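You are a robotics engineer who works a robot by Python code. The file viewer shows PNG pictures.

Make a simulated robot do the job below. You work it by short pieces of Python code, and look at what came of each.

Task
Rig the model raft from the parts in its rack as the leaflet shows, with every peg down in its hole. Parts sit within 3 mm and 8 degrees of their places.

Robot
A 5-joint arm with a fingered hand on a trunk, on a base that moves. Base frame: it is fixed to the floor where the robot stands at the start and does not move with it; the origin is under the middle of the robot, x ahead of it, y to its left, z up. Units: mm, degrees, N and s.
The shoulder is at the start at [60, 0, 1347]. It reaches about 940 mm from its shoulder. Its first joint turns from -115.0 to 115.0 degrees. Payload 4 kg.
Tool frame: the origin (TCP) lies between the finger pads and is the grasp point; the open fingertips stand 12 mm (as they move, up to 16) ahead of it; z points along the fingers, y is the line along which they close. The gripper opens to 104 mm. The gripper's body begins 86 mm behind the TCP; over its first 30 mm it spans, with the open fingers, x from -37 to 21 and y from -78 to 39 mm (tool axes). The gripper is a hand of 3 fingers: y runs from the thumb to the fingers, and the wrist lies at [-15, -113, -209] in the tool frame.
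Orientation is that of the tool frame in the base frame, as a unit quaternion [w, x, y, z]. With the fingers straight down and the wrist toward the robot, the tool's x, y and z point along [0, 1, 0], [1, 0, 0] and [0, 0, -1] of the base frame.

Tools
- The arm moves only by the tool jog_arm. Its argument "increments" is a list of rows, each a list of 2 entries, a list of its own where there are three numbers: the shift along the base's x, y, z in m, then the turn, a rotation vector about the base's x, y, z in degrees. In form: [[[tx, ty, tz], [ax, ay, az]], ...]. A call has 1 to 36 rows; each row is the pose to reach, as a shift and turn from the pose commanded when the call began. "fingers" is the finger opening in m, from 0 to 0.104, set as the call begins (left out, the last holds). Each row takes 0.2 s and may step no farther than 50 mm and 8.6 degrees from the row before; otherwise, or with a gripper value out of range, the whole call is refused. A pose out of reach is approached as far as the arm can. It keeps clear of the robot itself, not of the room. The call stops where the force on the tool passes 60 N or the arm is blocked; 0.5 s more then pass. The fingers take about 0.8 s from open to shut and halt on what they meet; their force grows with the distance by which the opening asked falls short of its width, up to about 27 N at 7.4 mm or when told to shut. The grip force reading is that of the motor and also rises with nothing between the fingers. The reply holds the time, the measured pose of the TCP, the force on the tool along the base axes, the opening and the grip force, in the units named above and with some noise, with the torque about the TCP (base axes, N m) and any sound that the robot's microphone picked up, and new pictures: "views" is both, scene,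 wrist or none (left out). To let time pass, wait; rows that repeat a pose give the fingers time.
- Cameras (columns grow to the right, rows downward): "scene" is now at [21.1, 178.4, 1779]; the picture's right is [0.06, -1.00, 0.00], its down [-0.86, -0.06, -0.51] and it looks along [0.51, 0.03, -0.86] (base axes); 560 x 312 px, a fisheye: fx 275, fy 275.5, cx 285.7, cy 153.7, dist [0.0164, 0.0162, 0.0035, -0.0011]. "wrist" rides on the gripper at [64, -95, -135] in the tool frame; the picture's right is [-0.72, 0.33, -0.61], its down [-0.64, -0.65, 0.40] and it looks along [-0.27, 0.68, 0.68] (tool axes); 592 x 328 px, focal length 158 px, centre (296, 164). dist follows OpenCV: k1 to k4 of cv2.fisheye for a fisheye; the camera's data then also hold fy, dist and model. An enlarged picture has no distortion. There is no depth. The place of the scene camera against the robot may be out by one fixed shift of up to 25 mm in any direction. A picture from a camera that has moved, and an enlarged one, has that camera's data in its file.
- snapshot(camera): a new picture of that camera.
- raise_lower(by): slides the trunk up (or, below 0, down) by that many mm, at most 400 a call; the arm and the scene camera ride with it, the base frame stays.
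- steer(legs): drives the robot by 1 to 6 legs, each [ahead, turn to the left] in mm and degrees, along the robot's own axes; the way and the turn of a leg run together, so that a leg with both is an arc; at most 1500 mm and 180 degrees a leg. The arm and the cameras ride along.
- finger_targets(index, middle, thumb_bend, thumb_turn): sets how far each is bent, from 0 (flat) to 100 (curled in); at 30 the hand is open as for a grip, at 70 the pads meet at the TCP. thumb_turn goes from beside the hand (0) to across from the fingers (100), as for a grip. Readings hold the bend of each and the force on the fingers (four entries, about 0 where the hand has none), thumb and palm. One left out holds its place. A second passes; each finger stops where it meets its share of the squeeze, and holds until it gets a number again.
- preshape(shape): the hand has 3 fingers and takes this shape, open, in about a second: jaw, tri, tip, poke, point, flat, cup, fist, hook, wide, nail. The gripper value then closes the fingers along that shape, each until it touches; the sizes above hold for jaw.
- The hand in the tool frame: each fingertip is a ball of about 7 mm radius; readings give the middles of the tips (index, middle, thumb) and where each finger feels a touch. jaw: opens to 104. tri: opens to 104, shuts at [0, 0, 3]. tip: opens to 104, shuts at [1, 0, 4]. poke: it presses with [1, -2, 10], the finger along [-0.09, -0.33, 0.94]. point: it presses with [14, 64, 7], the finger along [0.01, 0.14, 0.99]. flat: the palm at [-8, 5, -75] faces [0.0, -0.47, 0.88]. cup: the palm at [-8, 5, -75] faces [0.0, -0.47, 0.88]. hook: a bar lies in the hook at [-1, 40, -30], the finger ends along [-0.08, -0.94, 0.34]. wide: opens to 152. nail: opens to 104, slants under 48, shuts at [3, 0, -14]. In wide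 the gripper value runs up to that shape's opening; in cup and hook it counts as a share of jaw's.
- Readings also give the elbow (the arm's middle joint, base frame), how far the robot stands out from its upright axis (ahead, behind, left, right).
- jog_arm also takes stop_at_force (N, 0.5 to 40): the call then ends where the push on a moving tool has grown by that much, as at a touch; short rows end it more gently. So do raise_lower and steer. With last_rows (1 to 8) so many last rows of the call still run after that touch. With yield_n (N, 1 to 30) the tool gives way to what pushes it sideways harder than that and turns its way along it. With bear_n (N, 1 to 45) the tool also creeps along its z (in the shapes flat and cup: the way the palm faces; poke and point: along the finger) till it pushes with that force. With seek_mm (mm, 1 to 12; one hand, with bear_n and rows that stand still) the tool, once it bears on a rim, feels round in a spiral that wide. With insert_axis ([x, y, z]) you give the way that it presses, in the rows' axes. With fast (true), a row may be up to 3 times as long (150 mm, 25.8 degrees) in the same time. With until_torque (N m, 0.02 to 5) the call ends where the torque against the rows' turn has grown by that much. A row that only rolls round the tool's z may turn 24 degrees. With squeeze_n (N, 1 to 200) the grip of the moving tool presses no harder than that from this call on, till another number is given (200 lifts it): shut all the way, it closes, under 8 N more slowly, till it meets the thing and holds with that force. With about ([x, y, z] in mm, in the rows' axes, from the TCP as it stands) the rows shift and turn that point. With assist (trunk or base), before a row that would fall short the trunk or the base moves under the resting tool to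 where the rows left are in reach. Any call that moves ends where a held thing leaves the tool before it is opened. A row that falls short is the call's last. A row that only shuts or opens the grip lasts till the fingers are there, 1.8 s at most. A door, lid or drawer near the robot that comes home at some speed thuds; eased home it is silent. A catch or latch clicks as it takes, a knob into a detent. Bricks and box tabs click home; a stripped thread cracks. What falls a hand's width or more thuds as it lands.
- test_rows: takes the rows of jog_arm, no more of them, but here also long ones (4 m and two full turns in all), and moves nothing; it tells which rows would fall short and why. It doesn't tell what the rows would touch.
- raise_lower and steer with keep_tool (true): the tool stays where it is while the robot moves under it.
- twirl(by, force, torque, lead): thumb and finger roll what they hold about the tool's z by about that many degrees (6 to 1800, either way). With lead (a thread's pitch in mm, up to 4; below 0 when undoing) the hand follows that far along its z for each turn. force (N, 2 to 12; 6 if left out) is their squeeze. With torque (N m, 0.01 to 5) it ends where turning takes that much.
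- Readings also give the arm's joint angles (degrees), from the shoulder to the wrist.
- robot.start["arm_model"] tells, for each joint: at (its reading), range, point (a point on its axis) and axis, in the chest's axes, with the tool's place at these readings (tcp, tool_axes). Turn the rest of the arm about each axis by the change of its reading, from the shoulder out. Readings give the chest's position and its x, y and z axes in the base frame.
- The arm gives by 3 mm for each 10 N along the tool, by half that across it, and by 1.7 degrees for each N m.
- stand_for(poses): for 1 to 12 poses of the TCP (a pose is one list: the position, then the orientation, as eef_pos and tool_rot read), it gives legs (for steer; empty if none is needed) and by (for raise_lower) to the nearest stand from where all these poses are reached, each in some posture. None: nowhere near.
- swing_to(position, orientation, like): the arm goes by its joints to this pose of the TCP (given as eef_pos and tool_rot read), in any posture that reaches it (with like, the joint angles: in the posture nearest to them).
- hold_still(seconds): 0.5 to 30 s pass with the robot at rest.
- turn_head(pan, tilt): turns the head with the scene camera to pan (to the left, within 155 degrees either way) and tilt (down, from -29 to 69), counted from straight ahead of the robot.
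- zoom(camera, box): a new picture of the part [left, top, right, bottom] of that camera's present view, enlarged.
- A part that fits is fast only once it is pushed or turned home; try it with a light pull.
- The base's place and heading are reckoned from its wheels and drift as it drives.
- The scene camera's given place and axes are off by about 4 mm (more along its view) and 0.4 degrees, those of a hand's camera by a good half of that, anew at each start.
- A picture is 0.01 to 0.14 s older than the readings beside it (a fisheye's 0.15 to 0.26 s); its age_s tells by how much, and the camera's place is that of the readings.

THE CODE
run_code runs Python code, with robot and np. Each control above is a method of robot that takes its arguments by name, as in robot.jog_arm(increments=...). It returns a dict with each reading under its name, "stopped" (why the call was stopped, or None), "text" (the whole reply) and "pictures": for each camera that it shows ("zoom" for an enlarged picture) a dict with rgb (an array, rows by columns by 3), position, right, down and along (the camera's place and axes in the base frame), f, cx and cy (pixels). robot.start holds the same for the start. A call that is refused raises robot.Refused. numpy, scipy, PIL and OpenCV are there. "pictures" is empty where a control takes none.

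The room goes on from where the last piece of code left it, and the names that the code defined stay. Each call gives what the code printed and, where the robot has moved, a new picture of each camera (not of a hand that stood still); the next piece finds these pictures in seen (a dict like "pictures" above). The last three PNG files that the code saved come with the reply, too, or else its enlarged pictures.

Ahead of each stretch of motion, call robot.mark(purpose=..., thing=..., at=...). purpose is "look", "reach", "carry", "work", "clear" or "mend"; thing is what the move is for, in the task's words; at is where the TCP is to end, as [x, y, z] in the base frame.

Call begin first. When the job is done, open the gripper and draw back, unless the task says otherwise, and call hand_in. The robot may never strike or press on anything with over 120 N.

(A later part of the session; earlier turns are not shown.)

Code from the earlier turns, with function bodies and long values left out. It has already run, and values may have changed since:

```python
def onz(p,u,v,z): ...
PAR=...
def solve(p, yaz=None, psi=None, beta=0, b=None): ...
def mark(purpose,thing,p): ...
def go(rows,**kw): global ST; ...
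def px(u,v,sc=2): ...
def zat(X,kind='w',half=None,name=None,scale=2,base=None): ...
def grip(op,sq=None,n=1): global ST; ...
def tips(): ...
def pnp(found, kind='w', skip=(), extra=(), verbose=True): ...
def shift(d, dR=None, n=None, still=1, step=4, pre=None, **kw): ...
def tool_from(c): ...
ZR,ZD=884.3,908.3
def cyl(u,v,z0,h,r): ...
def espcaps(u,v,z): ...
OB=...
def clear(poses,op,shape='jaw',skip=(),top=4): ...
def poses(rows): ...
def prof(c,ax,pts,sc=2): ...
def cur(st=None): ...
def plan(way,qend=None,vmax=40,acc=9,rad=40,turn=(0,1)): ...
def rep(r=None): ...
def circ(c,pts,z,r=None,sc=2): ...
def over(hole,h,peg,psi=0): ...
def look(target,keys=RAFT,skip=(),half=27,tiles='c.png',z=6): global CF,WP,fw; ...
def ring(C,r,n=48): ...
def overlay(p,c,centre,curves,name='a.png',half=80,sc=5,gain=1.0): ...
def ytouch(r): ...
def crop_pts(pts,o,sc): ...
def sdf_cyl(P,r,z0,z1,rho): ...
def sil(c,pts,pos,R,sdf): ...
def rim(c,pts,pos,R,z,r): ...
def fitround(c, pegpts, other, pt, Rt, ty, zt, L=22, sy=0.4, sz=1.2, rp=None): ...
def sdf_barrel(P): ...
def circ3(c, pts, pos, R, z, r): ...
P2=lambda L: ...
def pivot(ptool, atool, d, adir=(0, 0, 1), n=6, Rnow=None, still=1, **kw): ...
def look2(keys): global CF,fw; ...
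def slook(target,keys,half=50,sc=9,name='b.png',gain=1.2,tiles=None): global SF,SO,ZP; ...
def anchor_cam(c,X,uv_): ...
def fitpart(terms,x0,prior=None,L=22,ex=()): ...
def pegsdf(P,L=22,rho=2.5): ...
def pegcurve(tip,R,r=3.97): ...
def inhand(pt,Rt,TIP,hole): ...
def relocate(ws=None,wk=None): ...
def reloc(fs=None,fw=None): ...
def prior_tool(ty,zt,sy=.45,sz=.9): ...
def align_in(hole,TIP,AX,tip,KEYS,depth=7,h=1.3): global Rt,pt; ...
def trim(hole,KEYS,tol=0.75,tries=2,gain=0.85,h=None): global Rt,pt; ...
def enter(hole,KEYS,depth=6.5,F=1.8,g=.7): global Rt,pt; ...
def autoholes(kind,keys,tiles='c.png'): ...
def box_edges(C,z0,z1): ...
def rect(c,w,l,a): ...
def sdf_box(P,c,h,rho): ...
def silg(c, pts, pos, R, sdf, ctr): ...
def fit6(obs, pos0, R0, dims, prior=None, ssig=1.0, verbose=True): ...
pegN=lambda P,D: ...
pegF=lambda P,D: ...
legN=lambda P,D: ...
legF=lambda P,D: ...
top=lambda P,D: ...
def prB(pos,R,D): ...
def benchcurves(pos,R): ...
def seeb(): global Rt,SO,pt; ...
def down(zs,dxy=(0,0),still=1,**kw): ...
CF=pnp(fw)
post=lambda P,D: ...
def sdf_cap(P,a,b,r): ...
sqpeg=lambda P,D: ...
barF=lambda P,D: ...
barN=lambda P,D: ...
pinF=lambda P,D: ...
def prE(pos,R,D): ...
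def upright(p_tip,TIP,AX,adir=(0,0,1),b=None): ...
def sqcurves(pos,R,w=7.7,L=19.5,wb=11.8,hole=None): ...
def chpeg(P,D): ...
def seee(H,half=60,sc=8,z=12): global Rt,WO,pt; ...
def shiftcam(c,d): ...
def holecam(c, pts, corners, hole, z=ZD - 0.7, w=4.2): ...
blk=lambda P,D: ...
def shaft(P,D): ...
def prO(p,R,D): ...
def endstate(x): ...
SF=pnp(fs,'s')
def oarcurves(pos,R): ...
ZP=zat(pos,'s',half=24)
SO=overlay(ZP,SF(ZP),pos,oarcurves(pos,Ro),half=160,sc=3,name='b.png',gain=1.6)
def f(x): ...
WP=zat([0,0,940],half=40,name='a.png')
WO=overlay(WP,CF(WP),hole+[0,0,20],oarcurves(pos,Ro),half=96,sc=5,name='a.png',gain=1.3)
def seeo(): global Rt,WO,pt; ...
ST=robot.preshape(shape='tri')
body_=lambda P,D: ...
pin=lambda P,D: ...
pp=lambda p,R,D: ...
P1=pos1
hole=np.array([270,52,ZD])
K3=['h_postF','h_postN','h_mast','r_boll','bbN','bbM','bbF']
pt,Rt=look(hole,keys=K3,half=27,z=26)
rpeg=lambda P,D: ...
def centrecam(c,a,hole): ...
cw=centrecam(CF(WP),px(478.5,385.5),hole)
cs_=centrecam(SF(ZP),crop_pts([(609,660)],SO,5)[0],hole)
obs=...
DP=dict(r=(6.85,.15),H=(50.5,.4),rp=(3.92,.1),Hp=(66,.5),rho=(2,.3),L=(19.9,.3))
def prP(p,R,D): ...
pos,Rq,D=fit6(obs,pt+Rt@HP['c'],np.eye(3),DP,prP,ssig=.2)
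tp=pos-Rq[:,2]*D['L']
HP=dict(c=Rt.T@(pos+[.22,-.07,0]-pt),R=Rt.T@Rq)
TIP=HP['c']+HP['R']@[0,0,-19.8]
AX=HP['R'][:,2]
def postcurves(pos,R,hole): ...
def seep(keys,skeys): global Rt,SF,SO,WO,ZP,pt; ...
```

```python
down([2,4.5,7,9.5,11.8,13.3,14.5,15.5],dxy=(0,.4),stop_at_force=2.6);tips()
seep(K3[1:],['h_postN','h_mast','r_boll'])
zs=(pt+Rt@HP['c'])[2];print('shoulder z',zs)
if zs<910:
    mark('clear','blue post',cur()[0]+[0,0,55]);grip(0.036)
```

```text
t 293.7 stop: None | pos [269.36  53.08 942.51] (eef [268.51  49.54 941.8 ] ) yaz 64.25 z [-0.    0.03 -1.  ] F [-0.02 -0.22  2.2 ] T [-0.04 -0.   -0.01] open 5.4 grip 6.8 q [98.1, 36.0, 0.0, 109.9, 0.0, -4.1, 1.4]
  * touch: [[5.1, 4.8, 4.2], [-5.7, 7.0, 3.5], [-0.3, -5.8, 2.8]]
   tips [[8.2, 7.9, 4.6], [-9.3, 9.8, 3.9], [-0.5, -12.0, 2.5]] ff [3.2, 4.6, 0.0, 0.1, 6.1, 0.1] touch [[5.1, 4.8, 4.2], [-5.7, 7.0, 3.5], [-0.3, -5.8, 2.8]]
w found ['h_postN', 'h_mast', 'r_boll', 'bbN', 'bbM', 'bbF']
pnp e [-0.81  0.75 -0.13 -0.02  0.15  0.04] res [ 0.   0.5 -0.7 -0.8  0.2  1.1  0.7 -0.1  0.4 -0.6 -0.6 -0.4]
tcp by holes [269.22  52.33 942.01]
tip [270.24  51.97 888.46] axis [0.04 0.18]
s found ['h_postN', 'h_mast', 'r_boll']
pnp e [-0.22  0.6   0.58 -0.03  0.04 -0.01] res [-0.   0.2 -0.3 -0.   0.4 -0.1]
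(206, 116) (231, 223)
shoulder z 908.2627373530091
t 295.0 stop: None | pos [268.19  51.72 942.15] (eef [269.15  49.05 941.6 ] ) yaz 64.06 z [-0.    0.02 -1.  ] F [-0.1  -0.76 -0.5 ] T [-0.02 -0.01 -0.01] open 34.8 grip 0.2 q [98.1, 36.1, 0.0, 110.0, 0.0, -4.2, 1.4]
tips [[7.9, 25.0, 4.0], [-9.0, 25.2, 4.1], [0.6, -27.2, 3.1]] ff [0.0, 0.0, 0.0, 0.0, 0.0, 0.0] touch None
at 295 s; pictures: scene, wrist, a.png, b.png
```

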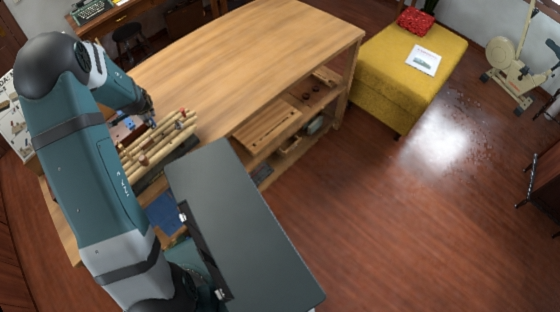

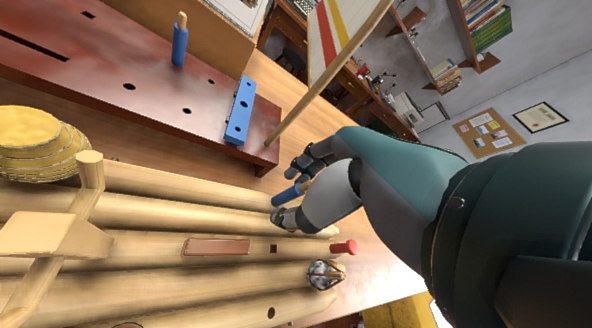

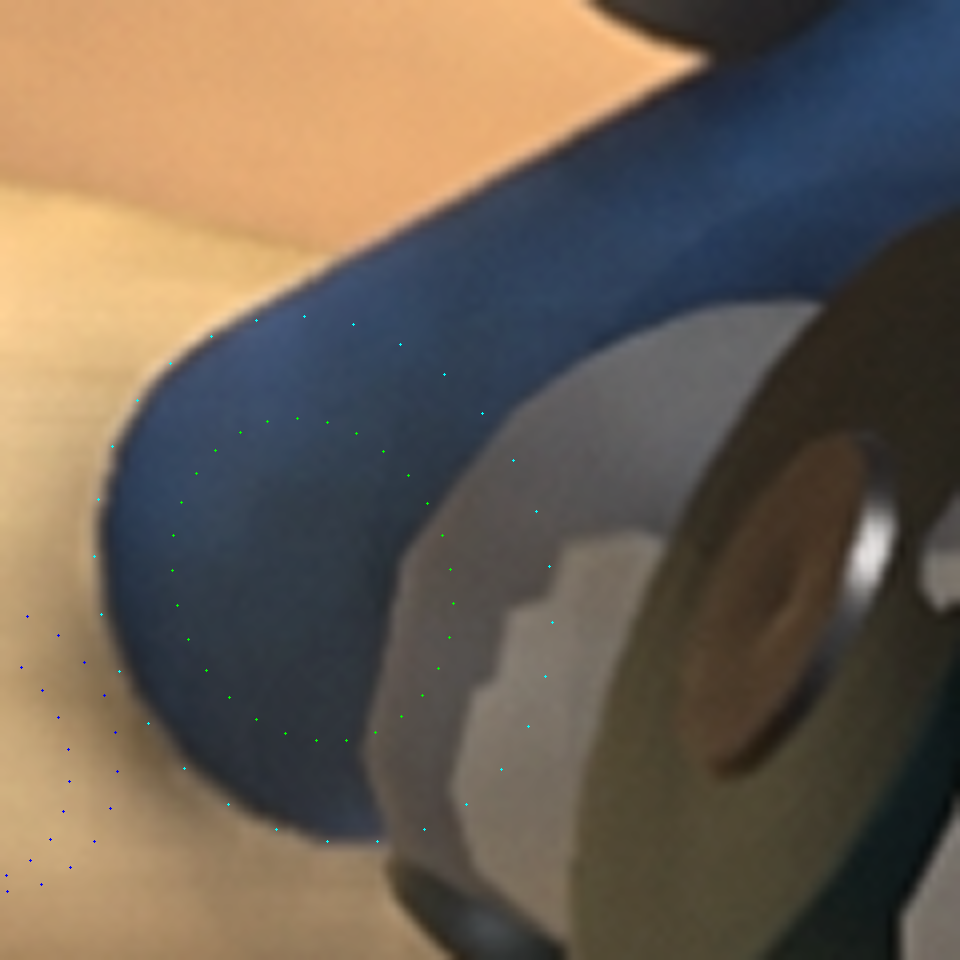

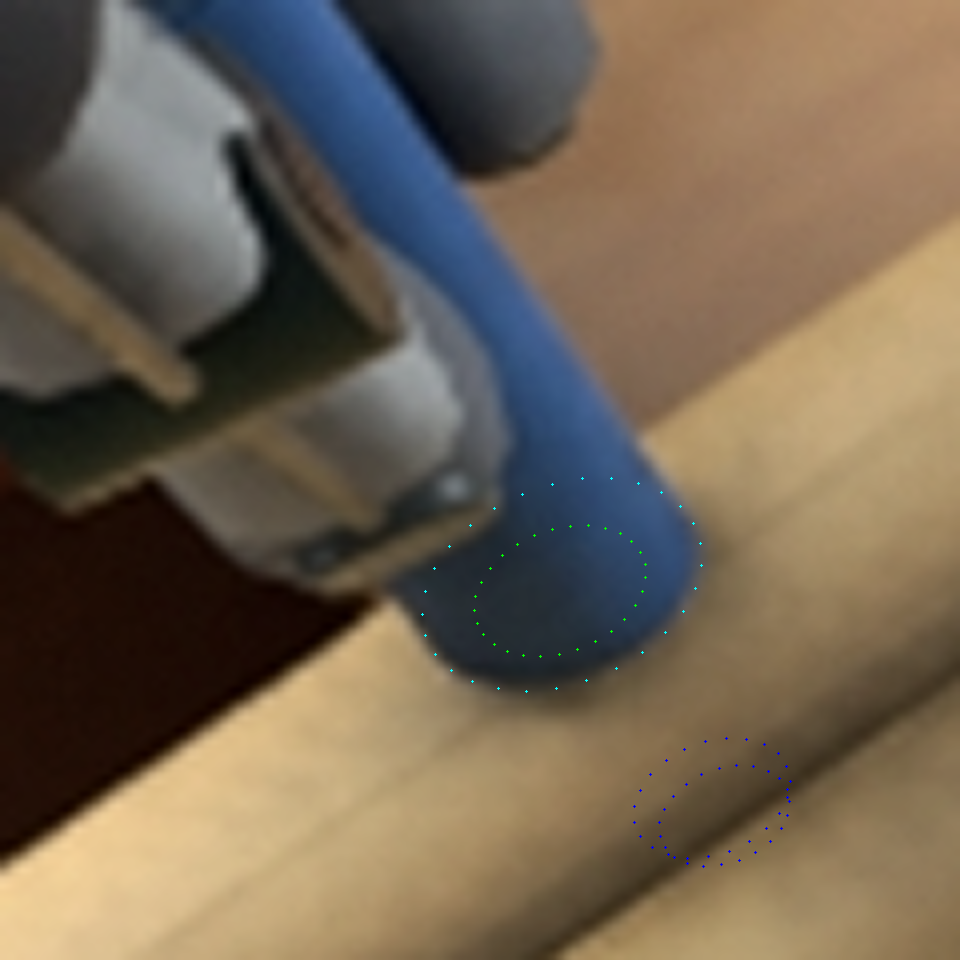

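```python
OB['postF']=[((270,52,910),(270,52,953),7),((270,52,950),(270,52,971),4)]
PB=P1;q,Rg,yz,e=solve(PB+[0,0,36],psi=0)
pg=PB+[0,0,32]-Rg@[0,.9,3.4];p1=pg+[0,0,14];q,R,yz,e=solve(p1,psi=0)
mark('reach','blue post',pg);p0=cur()[0]
rows=plan([p0+[0,0,66],np.array([170,95,1008]),np.r_[pg[:2],1000],p1],q,vmax=36,acc=7,rad=[22,60,32],turn=(.15,.8));clear(poses(rows),36,'tri',top=5)
go(rows+[rows[-1]],fingers=0.039);tips()
PAR['r_post2']=np.array([161.3,232.3,ZR])
RK=['r_basket','r_barrel','r_boll','bbF','bbN','bbM']
pt,Rt=look(PB,keys=RK,half=30,z=30);print(pt-p1)
WO=overlay(WP,CF(WP),PB+[0,0,30],[(ring(PB,6.85),(0,255,0)),(ring(PB+[0,0,50.3],6.85),(0,255,255))],half=120,sc=4,name='a.png',gain=1.3)
```

```text
rows 15 ikerr 0.0 qmin [81. 28. 73. -3.  0.] qmax [ 98.  55. 110.  19.   1.]
clear [('post1', (9.5, 'index')), ('postF', (10.2, 'index')), ('deck', (21.8, 'thumb')), ('cb', (29.1, 'thumb')), ('rack', (37.4, 'index'))]
t 298.3 stop: None | pos [116.15 233.3  933.48] (eef [117.13 229.6  932.9 ] ) yaz 82.70 z [ 0.    0.01 -1.  ] F [-0.07 -0.31 -0.2 ] T [ 0.02  0.03 -0.04] open 37.1 grip 0.1 q [80.6, 54.9, 0.0, 73.6, 0.0, 14.1, 0.0]
   tips [[9.6, 27.3, 4.4], [-9.4, 26.5, 4.4], [-0.3, -28.1, 3.0]] ff [0.0, 0.0, 0.0, 0.0, 0.0, 0.0] touch None
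w found ['r_barrel', 'r_boll', 'bbN', 'bbM']
pnp e [ 0.07  1.19  0.56  0.04 -0.07 -0.08] res [ 0.4 -0.1 -0.4  1.2 -0.3 -0.1  0.2 -1. ]
tcp by holes [116.9  232.87 932.6 ]
[ 0.78  0.38 -1.1 ]
at 298 s; pictures: scene, wrist, c.png, a.png
```

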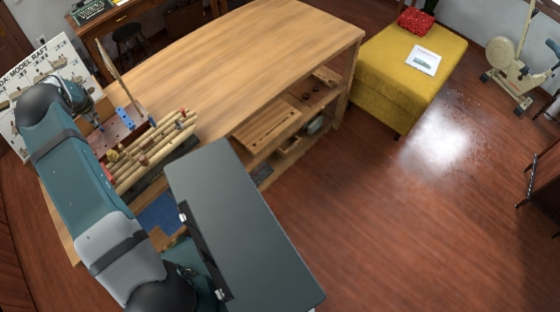

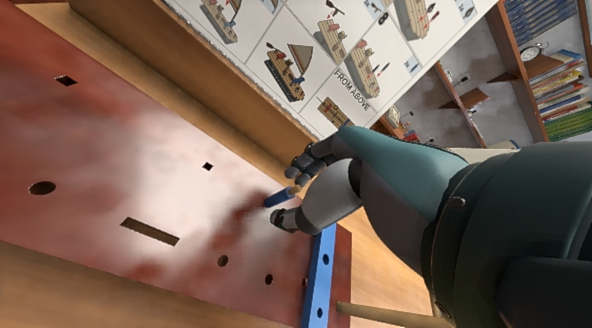

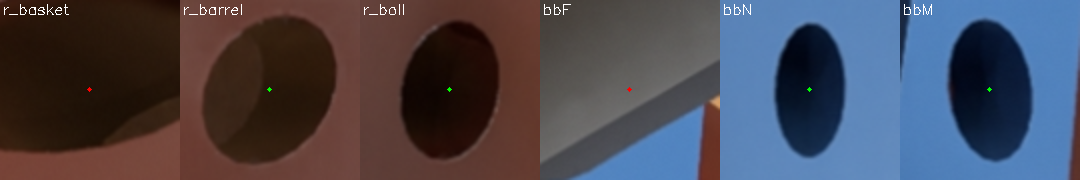

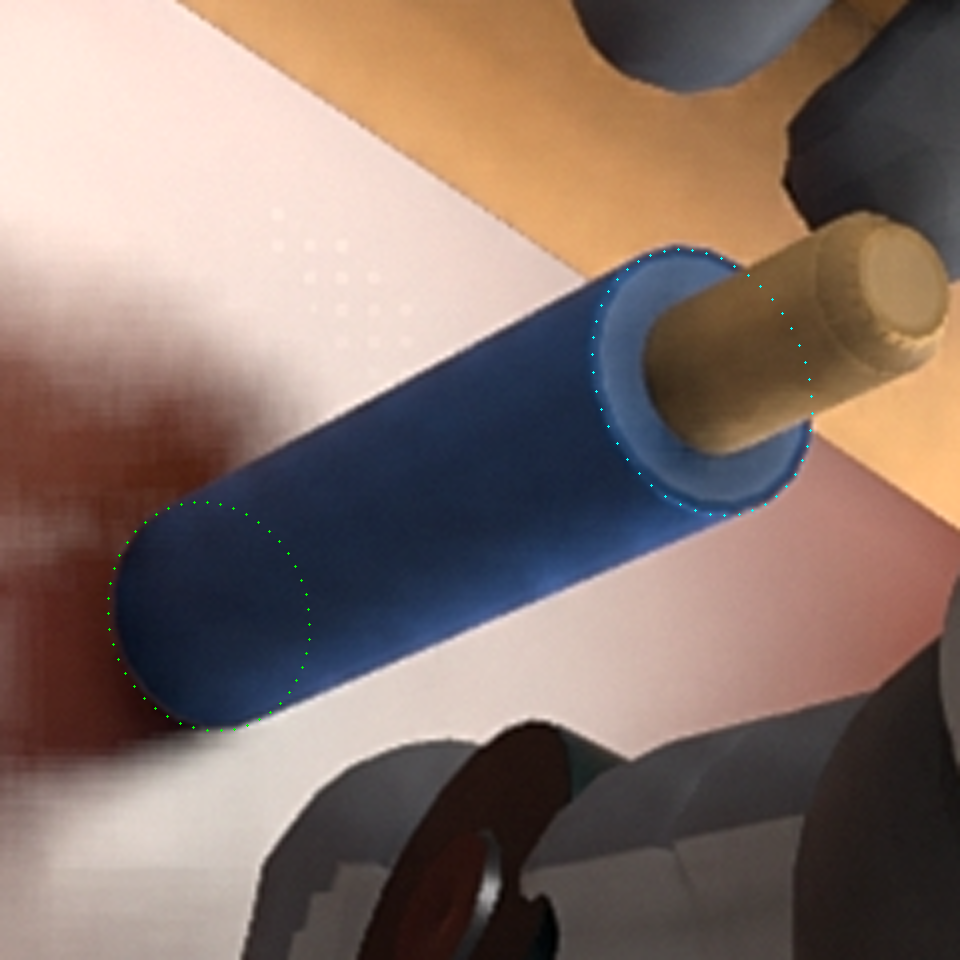

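```python
pg=PB+[.15,0,32]-Rt@[0,.9,3.4];d=pg-pt;print(d)
shift(d,pre=[np.r_[d[:2],-6]],n=3,still=1,stop_at_force=3)
pt,Rt=look(PB,keys=RK[1:],half=30,z=30,tiles=None);print(pt-pg)
d=(pg-pt)*[1,1,0]
if np.linalg.norm(d)>1.0: shift(d*.85,n=1,still=3,fingers=0.0,squeeze_n=7);tips()
else: grip(0.0,7,n=2)
pt,Rt=look(PB,keys=RK[1:],half=30,z=30,tiles=None);print(pt-pg)
t=ST.get('touch');assert t and all(x is not None for x in t)
HP=dict(c=Rt.T@(PB-pt),R=Rt.T);TIP=HP['c']+HP['R']@[0,0,-19.8];AX=HP['R'][:,2];print(HP['c'])
del OB['post1']
hole=np.array([270,-52,ZD]);ph,Rh,q=upright(hole+[0,0,9],TIP,AX);print(ph,q)
mark('carry','blue post',ph-[0,0,29])
p0=cur()[0]
rows=plan([p0+[0,0,80],np.r_[ph[:2],1003],ph],q,vmax=36,acc=4.5,rad=[44,26],turn=(.2,.9))
PS=poses(rows);clear(PS,14,'tri',top=5);T=np.array([p+R@TIP for p,R in PS]);print(T[::4].round(),'gap to far post',np.linalg.norm(T[:,:2]-[270,52],axis=1).min())
go(rows+[rows[-1]]*2);tips()
K4=['h_postN','h_mast','r_barrel','r_boll','bbN','bbM','bbF','r_post2']
pt,Rt=look(hole,keys=K4,half=27,z=26);print(pt+Rt@TIP)
slook(hole+[0,0,22],['h_postN','h_mast','r_barrel','r_boll','bbN'],half=96,sc=5,name='b.png',gain=1.3);print(SO)
```

```text
[ -0.65  -0.4  -12.91]
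t 299.3 stop: None | pos [115.52 233.54 923.08] (eef [115.96 229.59 919.7 ] ) yaz 82.84 z [ 0.    0.01 -1.  ] F [0.25 0.43 0.1 ] T [ 0.02  0.01 -0.01] open 37.1 grip 0.1 q [80.5, 56.3, 0.0, 73.2, 0.0, 13.2, 0.0]
w found ['r_barrel', 'r_boll', 'bbN', 'bbM']
pnp e [-0.41  1.24  1.59 -0.01 -0.05  0.  ] res [ 0.5 -0.4 -0.4  1.3 -0.2  0.1 -0.  -1. ]
tcp by holes [116.37 233.51 921.15]
[0.12 1.04 1.45]
t 301.5 stop: None | pos [115.49 232.77 921.4 ] (eef [116.69 228.46 918.8 ] ) yaz 82.90 z [ 0.    0.01 -1.  ] F [-0.34  0.2  -0.9 ] T [ 0.01 -0.02 -0.01] open 5.8 grip 6.6 q [80.5, 56.1, 0.0, 73.6, 0.0, 13.0, 0.0]
  * mean force: [-0.28, 0.22, -0.04]
  * touch: [[5.2, 4.6, 3.5], [-6.0, 7.2, 3.3], [-0.6, -4.8, 3.4]]
   tips [[9.5, 7.2, 4.1], [-9.0, 10.9, 4.0], [-0.3, -11.3, 3.1]] ff [2.9, 4.1, 0.0, 0.0, 5.7, 0.0] touch [[5.2, 4.6, 3.5], [-6.0, 7.2, 3.3], [-0.6, -4.8, 3.4]]
w found ['r_barrel', 'r_boll', 'bbF', 'bbN', 'bbM']
pnp e [ 0.31  1.07  0.19 -0.03  0.    0.04] res [ 0.6 -0.4 -0.4  1.1 -0.  -0.1 -0.4  0.2  0.2 -0.8]
tcp by holes [116.42 232.11 920.99]
[ 0.17 -0.35  1.3 ]
[ 0.39  1.01 36.7 ]
[269.7  -53.24 973.79] [102.67  21.6    0.   128.21   0.    -7.17  -0.08]
rows 19 ikerr 0.0 qmin [80. 18. 74. -8. -0.] qmax [103.  56. 129.  18.   0.]
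clear [('rack', (25.2, 'index')), ('anchor', (28.1, 'middle')), ('postF', (30.7, 'middle')), ('mast', (51.8, 'middle')), ('esp', (52.8, 'thumb'))]
[[115. 234. 865.]
 [115. 234. 878.]
 [115. 234. 907.]
 [128. 211. 943.]
 [158. 155. 945.]
 [190.  96. 946.]
 [223.  36. 946.]
 [249. -13. 946.]
 [267. -45. 941.]
 [270. -52. 922.]] gap to far post 49.83423090109125
t 305.8 stop: None | pos [270.66 -55.17 972.15] (eef [271.12 -60.09 971.9 ] ) yaz 59.89 z [ 0.01  0.   -1.  ] F [ 0.55 -1.03 -0.6 ] T [ 0.02 -0.    0.01] open 4.5 grip 6.9 q [103.6, 21.4, 0.0, 129.0, 0.0, -7.7, -0.2]
  * mean force: [0.54, 0.0, -0.17]
  * touch: [[6.0, 3.9, 3.6], [-6.5, 6.8, 3.7], [0.0, -5.4, 3.3]]
   tips [[9.5, 7.2, 4.1], [-9.0, 10.9, 4.0], [-0.3, -11.3, 3.1]] ff [3.0, 5.0, 0.0, 0.0, 6.1, 0.0] touch [[6.0, 3.9, 3.6], [-6.5, 6.8, 3.7], [0.0, -5.4, 3.3]]
w found ['h_mast', 'r_barrel', 'r_boll', 'bbN', 'bbM', 'bbF', 'r_post2']
pnp e [0.91 0.79 0.35 0.05 0.05 0.06] res [-0.5 -0.1 -0.2 -0.3  0.3  0.9  0.6  0.2  0.5 -0.4 -0.  -0.4 -0.5  0.1]
tcp by holes [271.83 -55.63 972.27]
[272.27 -54.43 915.77]
s found ['r_barrel']
pnp e [ 0.33  0.47  0.26 -0.03  0.03 -0.02] res [0.  0.1]
(189, 187)
at 306 s; pictures: scene, wrist, c.png, a.png, b.png
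```

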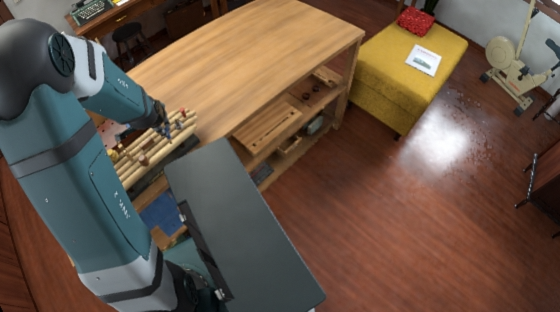

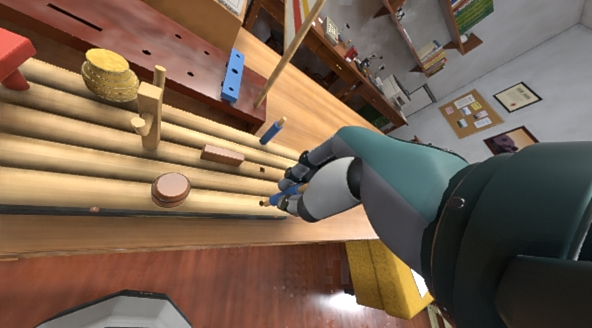

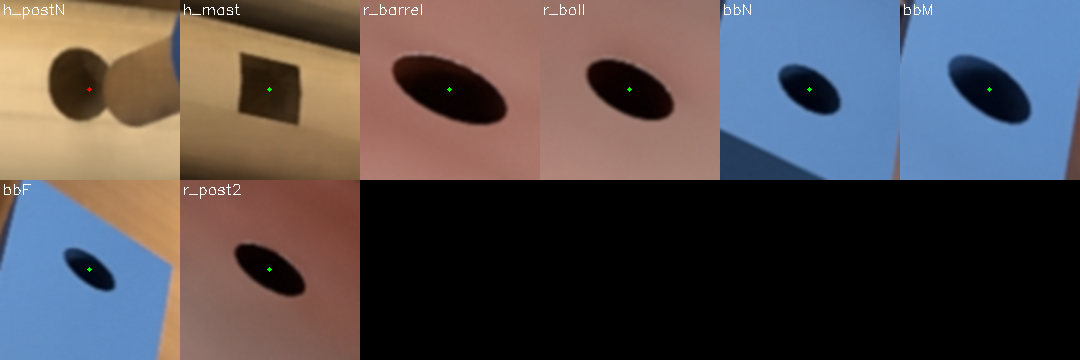

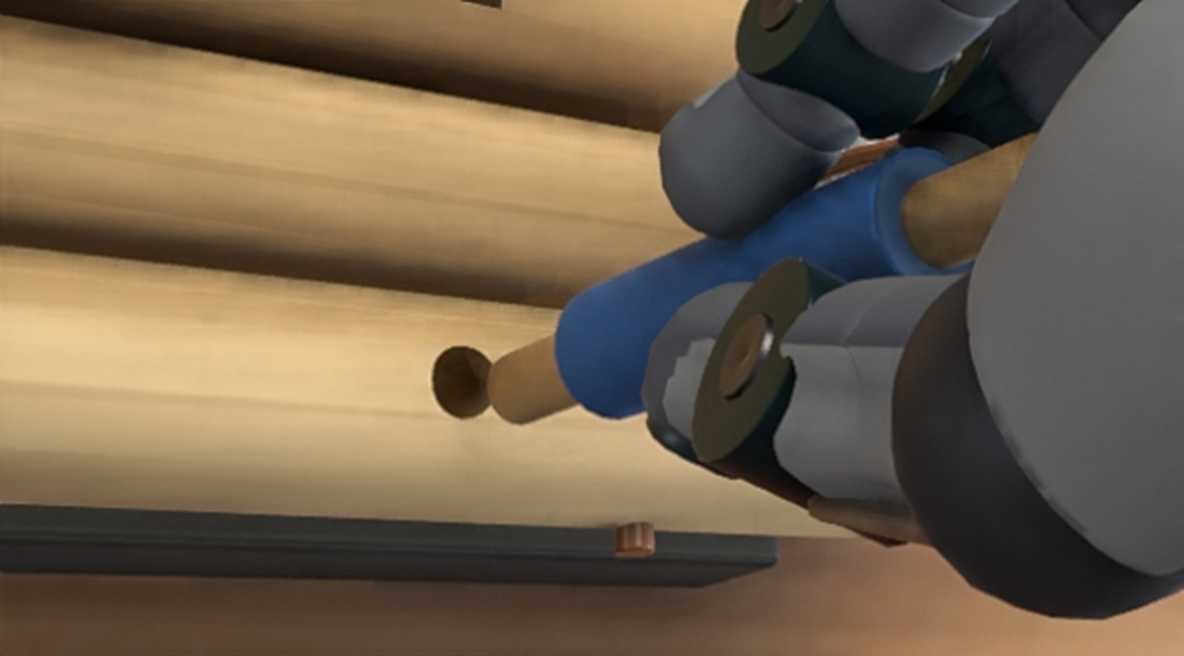

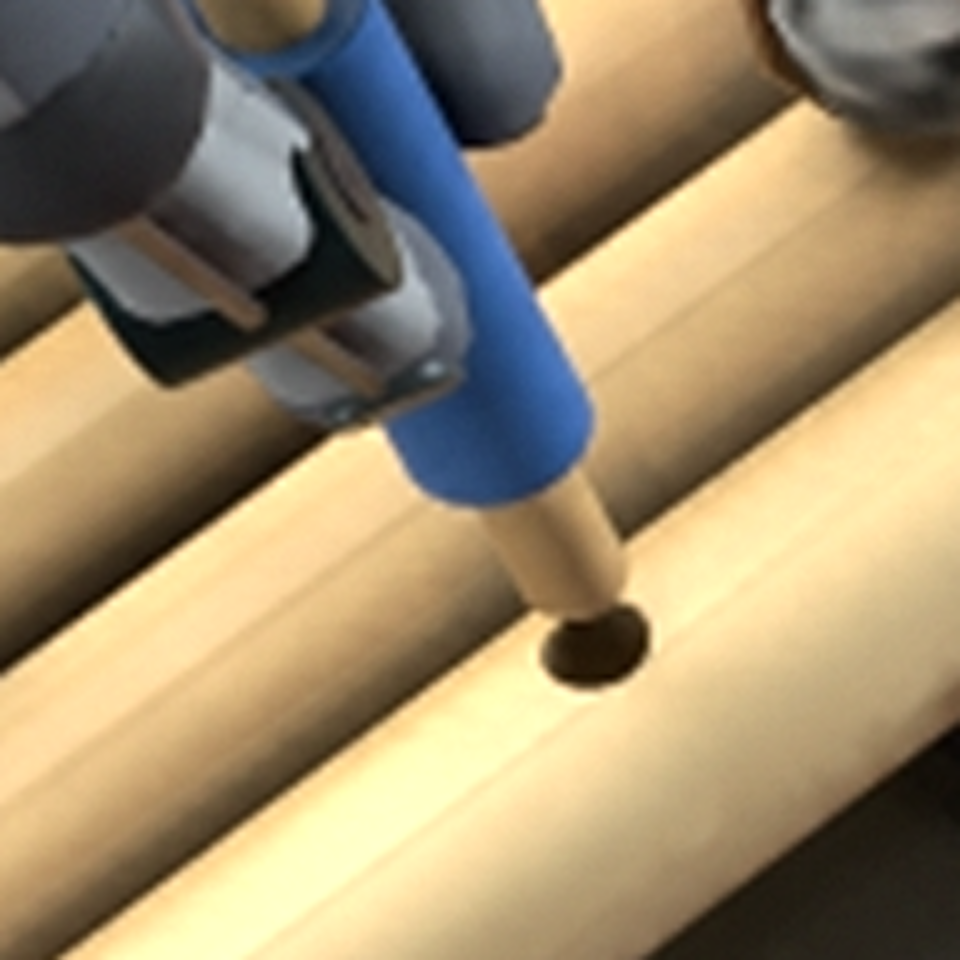

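```python
cw=centrecam(CF(WP),px(463,382),hole);ew=CF(WP)['position']-cw['position'];cs_=centrecam(SF(ZP),crop_pts([(597,645)],SO,5)[0],hole)
obs=[(cw,P2([(550,335),(510,354),(492,370),(488,392),(497,413),(518,424),(535,420),(575,405)]),rpeg,[0,0,-10],.15,0),
(cw,P2([(700,240),(640,267),(580,294),(560,315),(555,345),(563,380),(590,410),(620,418),(640,413),(820,187),(880,158),(915,148),(940,153)]),body_,[0,0,25],.15,0),
(cw,P2([(930,176),(1000,147),(1030,134),(970,261)]),pin,[0,0,58],.15,0),
(cs_,crop_pts([(483,517),(505,560),(530,600),(560,616),(600,612),(625,580),(620,548),(600,505),(583,470)],SO,5),rpeg,[0,0,-10],.2,1),
(cs_,crop_pts([(387,432),(415,482),(450,502),(500,504),(560,478),(590,440),(592,405),(535,290),(460,145),(388,8)],SO,5),body_,[0,0,15],.2,1)]
def prP(p,R,D):
    o=Rt.T@(p+ew+R@[0,0,33]-pt);return np.array([(o[1]-.9)/.6,(o[2]-3.7)/.8])
pos,Rq,D=fit6(obs,pt+Rt@HP['c'],np.eye(3),DP,prP,ssig=.25)
tp=pos-Rq[:,2]*D['L'];print('tip',tp,'model',pt+Rt@TIP)
```

```text
hole err [-0.04  0.18]
hole err [0.41 0.05]
pos [272.1  -55.43 936.86] rot [0.87 3.2  0.02] sd [0.21 0.12 0.37 0.26 0.21 8.  ] scene off [-0.09  0.19  0.15] {'r': np.float64(6.89), 'H': np.float64(50.22), 'rp': np.float64(3.9), 'Hp': np.float64(66.0), 'rho': np.float64(2.26), 'L': np.float64(19.55)}
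    [ 0.1  -0.11 -0.09 -0.07  0.01  0.07 -0.04 -0.05]
    [-0.04 -0.1  -0.09  0.14  0.01  0.01 -0.05 -0.03 -0.01 -0.01  0.2  -0.04 -0.05]
    [0.04 0.01 0.04 0.15]
    [-0.03  0.07 -0.07 -0.09  0.08 -0.12 -0.18 -0.    0.1 ]
    [ 0.03  0.11  0.03 -0.02 -0.04 -0.02 -0.07  0.04  0.1   0.08]
    prior [ 0.  -1.5]
tip [271.01 -55.14 917.35] model [272.27 -54.43 915.77]
at 306 s; pictures: none, as the robot has not moved
```

```python
HP=dict(c=Rt.T@(pos+ew-pt),R=Rt.T@Rq);TIP=HP['c']+HP['R']@[0,0,-19.6];AX=HP['R'][:,2]
pivot(TIP,AX,hole+[0,0,2.4]-tp,n=4,Rnow=Rt,still=2);tips()
seep(K4[1:],['r_barrel'])
```

```text
q end [102.57  22.5  129.25 -10.03  -5.37]
t 307.1 stop: None | pos [267.11 -52.36 966.82] (eef [266.97 -54.73 965.6 ] ) yaz 64.92 z [ 0.07 -0.   -1.  ] F [ 0.11 -0.99  0.5 ] T [0.02 0.01 0.01] open 4.5 grip 7.0 q [102.5, 22.6, 0.0, 129.3, 0.0, -10.3, -5.3]
  * mean force: [-0.58, 0.58, 0.06]
  * touch: [[5.0, 4.4, 4.1], [-5.6, 6.9, 3.9], [0.3, -5.5, 3.1]]
   tips [[9.5, 7.2, 4.1], [-9.0, 10.9, 4.0], [-0.3, -11.3, 3.1]] ff [3.0, 5.1, 0.1, 0.1, 6.0, 0.0] touch [[5.0, 4.4, 4.1], [-5.6, 6.9, 3.9], [0.3, -5.5, 3.1]]
w found ['h_mast', 'r_barrel', 'r_boll', 'bbN', 'bbM', 'bbF', 'r_post2']
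pnp e [-0.47 -0.86  1.07  0.09 -0.04 -0.02] res [-0.3 -0.3  0.  -0.4  0.1  0.8  0.7  0.5  0.5 -0.2 -0.4 -0.5 -0.7  0. ]
tcp by holes [266.95 -50.79 966.16]
tip [269.32 -50.53 911.23] axis [-0.16 -0.23]
s found ['r_barrel']
pnp e [ 0.35  0.47  0.28 -0.03  0.03 -0.02] res [0.  0.1]
(209, 125) (229, 218)
at 307 s; pictures: scene, wrist, a.png, b.png
```

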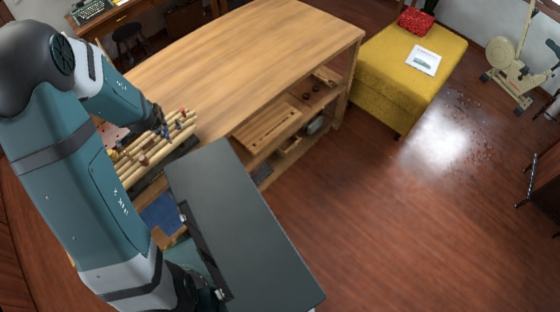

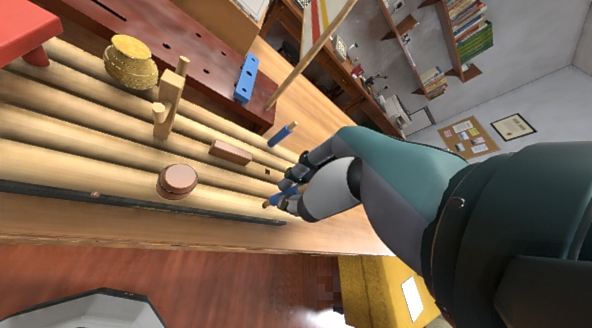

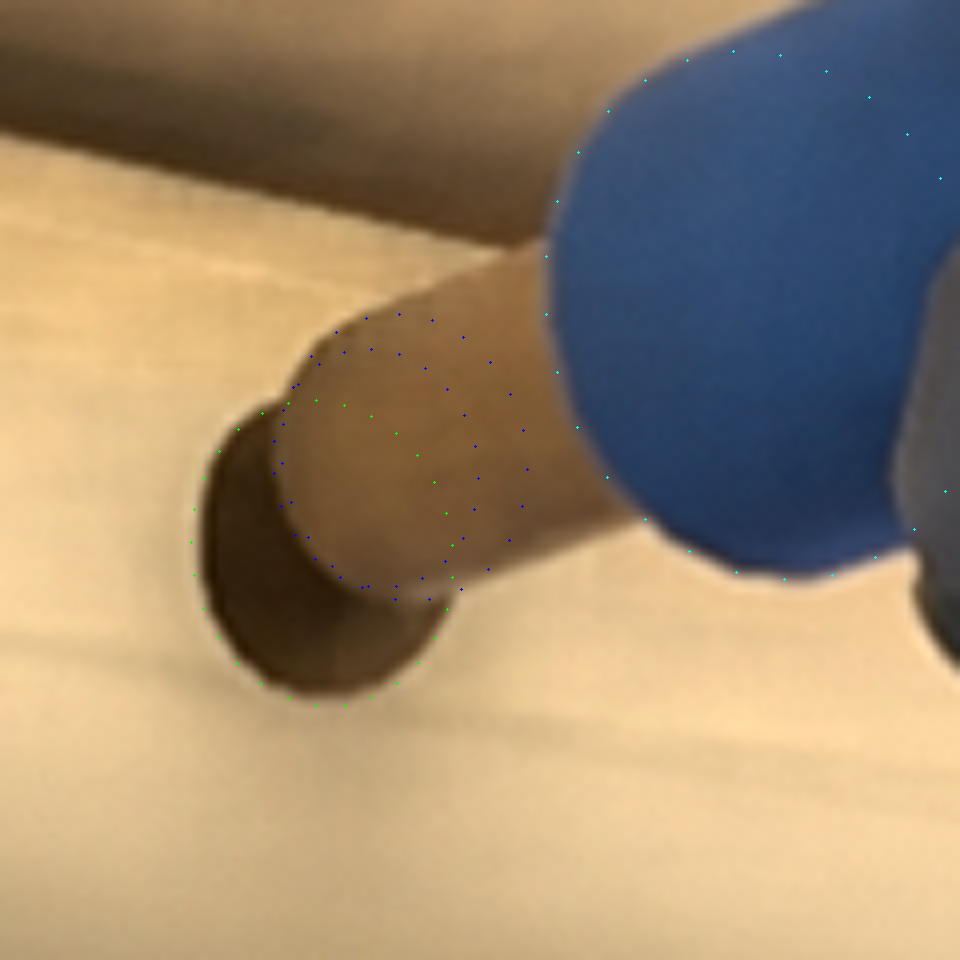

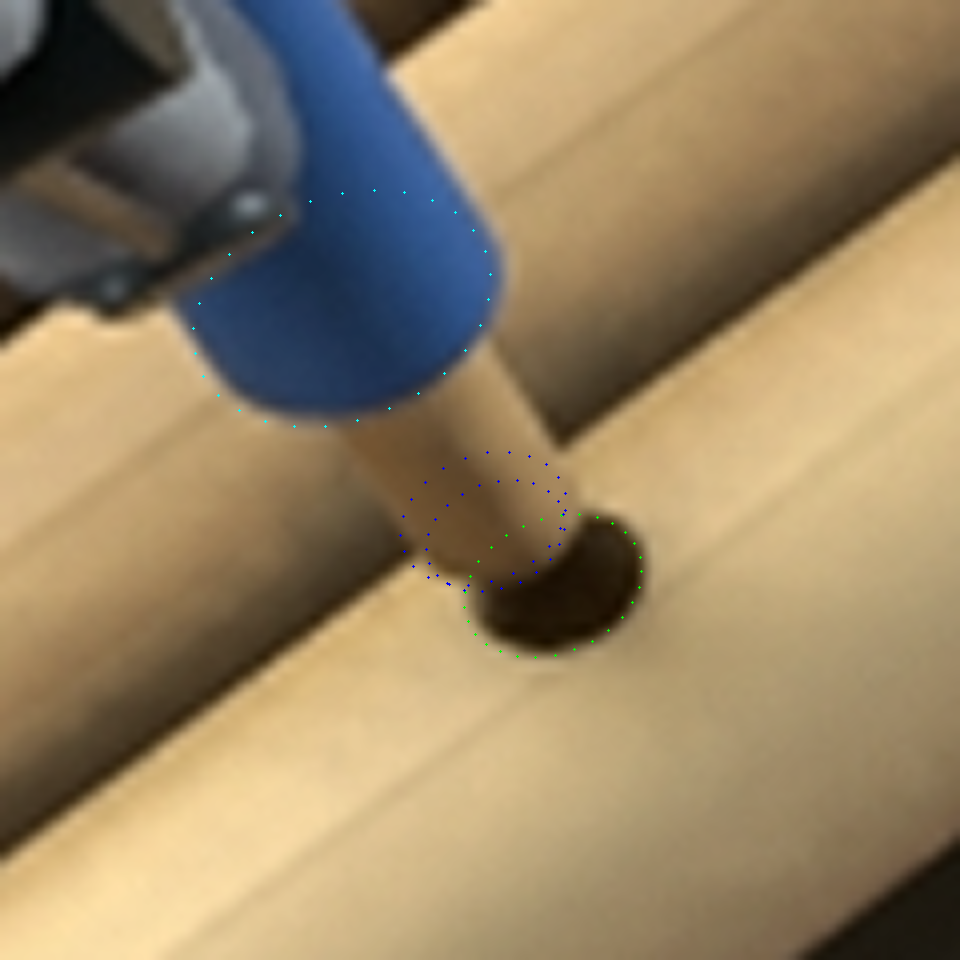

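```python
down([.3,1.0,1.9,2.9,3.9,4.9,6,7.1,8.2],dxy=(.7,-1.15),stop_at_force=1.8);tips()
seep(K4[1:],['r_barrel'])
```

```text
t 309.3 stop: None | pos [267.36 -52.61 957.04] (eef [266.89 -55.26 956.2 ] ) yaz 65.05 z [ 0.07 -0.   -1.  ] F [ 0.55 -0.44 -0.2 ] T [-0.01 -0.01  0.01] open 4.5 grip 6.5 q [102.6, 23.9, 0.0, 129.4, 0.0, -11.8, -5.3]
  * touch: [[5.7, 4.3, 4.4], [-5.9, 6.3, 4.1], [-0.1, -4.4, 2.2]]
   tips [[9.5, 7.2, 4.1], [-9.0, 10.9, 4.0], [-0.3, -11.3, 3.1]] ff [3.1, 5.2, 0.1, 0.1, 5.9, 0.1] touch [[5.7, 4.3, 4.4], [-5.9, 6.3, 4.1], [-0.1, -4.4, 2.2]]
w found ['h_mast', 'r_barrel', 'r_boll', 'bbN', 'bbM', 'bbF', 'r_post2']
pnp e [ 0.15 -0.83  0.97 -0.    0.    0.04] res [-0.3 -0.3 -0.1 -0.5  0.   0.8  0.5  0.2  0.6 -0.2  0.  -0.1 -0.6  0.1]
tcp by holes [267.75 -51.41 956.82]
tip [270.06 -51.16 901.89] axis [-0.11 -0.22]
s found []
Traceback (most recent call last):
  File "code176", line 2, in <module>
    seep(K4[1:],['r_barrel'])
    ~~~~^^^^^^^^^^^^^^^^^^^^^
  File "code169", line 8, in seep
    fs=autoholes('s',skeys,None);SF=pnp(fs,'s');ZP=zat(hole+[0,0,8],'s',half=22);SO=overlay(ZP,SF(ZP),hole+[0,0,8],postcurves(pos,R,hole),half=60,sc=8,name='b.png',gain=1.1);print(WO,SO)
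                                    ~~~^^^^^^^^
  File "code43", line 9, in pnp
    s=least_squares(f,np.zeros(6),loss='soft_l1',f_scale=2)
  File "code43", line 8, in f
    def f(e): return np.r_[np.concatenate([(proj(mk(z,e),PAR[k] if isinstance(k,str) else k)[0]-a)/z['f']*950/0.8 for k,z,a in found]),e/[2.5,2.5,2.5,.15,.15,.15]]
                           ~~~~~~~~~~~~~~^^^^^^^^^^^^^^^^^^^^^^^^^^^^^^^^^^^^^^^^^^^^^^^^^^^^^^^^^^^^^^^^^^^^^^^^^^^^^^^^^^^^^^^^^^^^^
ValueError: need at least one array to concatenate
at 309 s; pictures: scene, wrist, a.png
```

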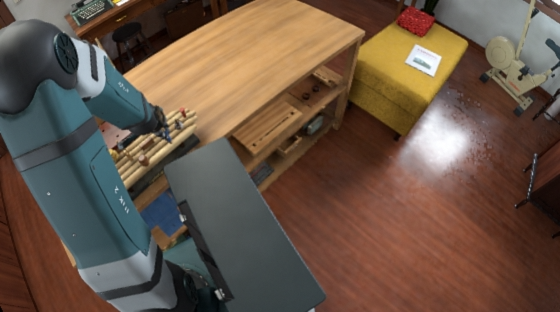

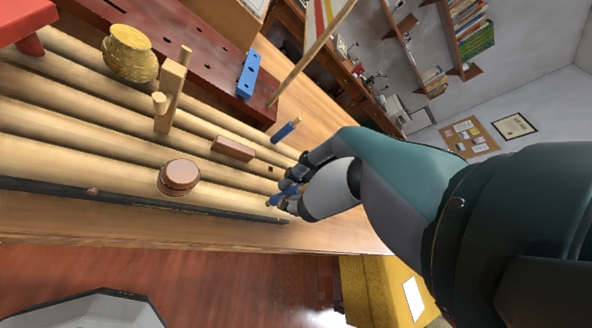

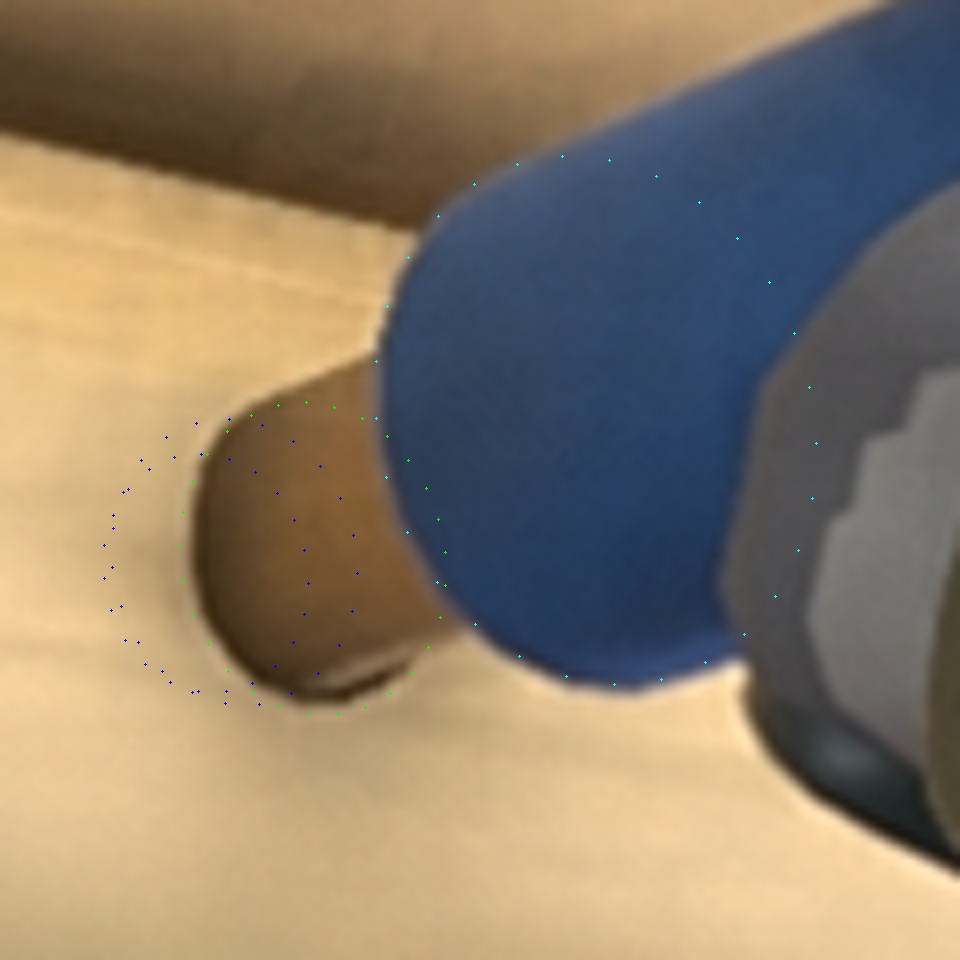

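```python
down([2,4.5,7,9.5,11.5,12.8,13.8,14.6],dxy=(0,-.4),stop_at_force=2.6);tips()
pt,Rt=look(hole,keys=K4[1:],half=27,z=20,tiles=None);pos,R=pt+Rt@HP['c'],Rt@HP['R']
WO=overlay(WP,CF(WP),hole+[0,0,8],postcurves(pos,R,hole),half=96,sc=5,name='a.png',gain=1.1)
print('shoulder',pos)
if pos[2]<910:
    mark('clear','blue post',cur()[0]+[0,0,55]);grip(0.036)
    pt,Rt=look(hole,keys=K4[1:],half=27,z=20,tiles=None)
    W1=zat([264,170,1030],half=50,name='b.png');MW=[(CF(W1),)]
```

```text
t 311.3 stop: None | pos [268.15 -52.9  945.  ] (eef [268.19 -55.22 942.8 ] ) yaz 64.94 z [ 0.07 -0.   -1.  ] F [-0.81  1.18  0.1 ] T [ 0.05  0.05 -0.02] open 3.7 grip 7.4 q [102.7, 26.0, 0.0, 129.3, 0.0, -13.8, -5.4]
  * touch: [[3.9, 5.2, 3.9], [-6.5, 7.0, 3.6], [-1.1, -5.0, 2.9]]
   tips [[6.9, 7.6, 4.5], [-9.0, 10.9, 4.0], [-0.6, -10.5, 2.0]] ff [4.9, 6.9, 0.0, 0.1, 6.4, 0.1] touch [[3.9, 5.2, 3.9], [-6.5, 7.0, 3.6], [-1.1, -5.0, 2.9]]
w found ['h_mast', 'r_barrel', 'r_boll', 'bbN', 'bbM', 'bbF', 'r_post2']
pnp e [-0.65 -0.47  1.22  0.04 -0.01  0.  ] res [-0.4 -0.4 -0.1 -0.4  0.   0.9  0.7  0.4  0.5 -0.2  0.  -0.3 -0.7 -0. ]
tcp by holes [268.15 -51.75 943.98]
shoulder [270.46 -51.59 908.65]
t 312.6 stop: None | pos [266.99 -51.43 944.99] (eef [268.29 -55.04 943.5 ] ) yaz 64.99 z [ 0.06 -0.   -1.  ] F [0.1  0.17 0.3 ] T [ 0.01  0.01 -0.02] open 34.7 grip 0.0 q [102.6, 26.1, 0.0, 129.2, 0.0, -13.8, -5.3]
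tips [[8.7, 25.3, 3.6], [-9.2, 25.7, 4.2], [0.2, -26.0, 2.9]] ff [0.0, 0.1, 0.0, 0.1, 0.1, 0.0] touch None
w found ['h_mast', 'r_barrel', 'r_boll', 'bbN', 'bbM', 'bbF', 'r_post2']
pnp e [-0.42  0.62  1.55  0.01  0.01 -0.03] res [-0.3 -0.3 -0.2 -0.3  0.   0.8  0.6  0.2  0.6 -0.1 -0.  -0.3 -0.6  0.1]
tcp by holes [267.81 -51.15 943.51]
at 313 s; pictures: scene, wrist, a.png, b.png
```

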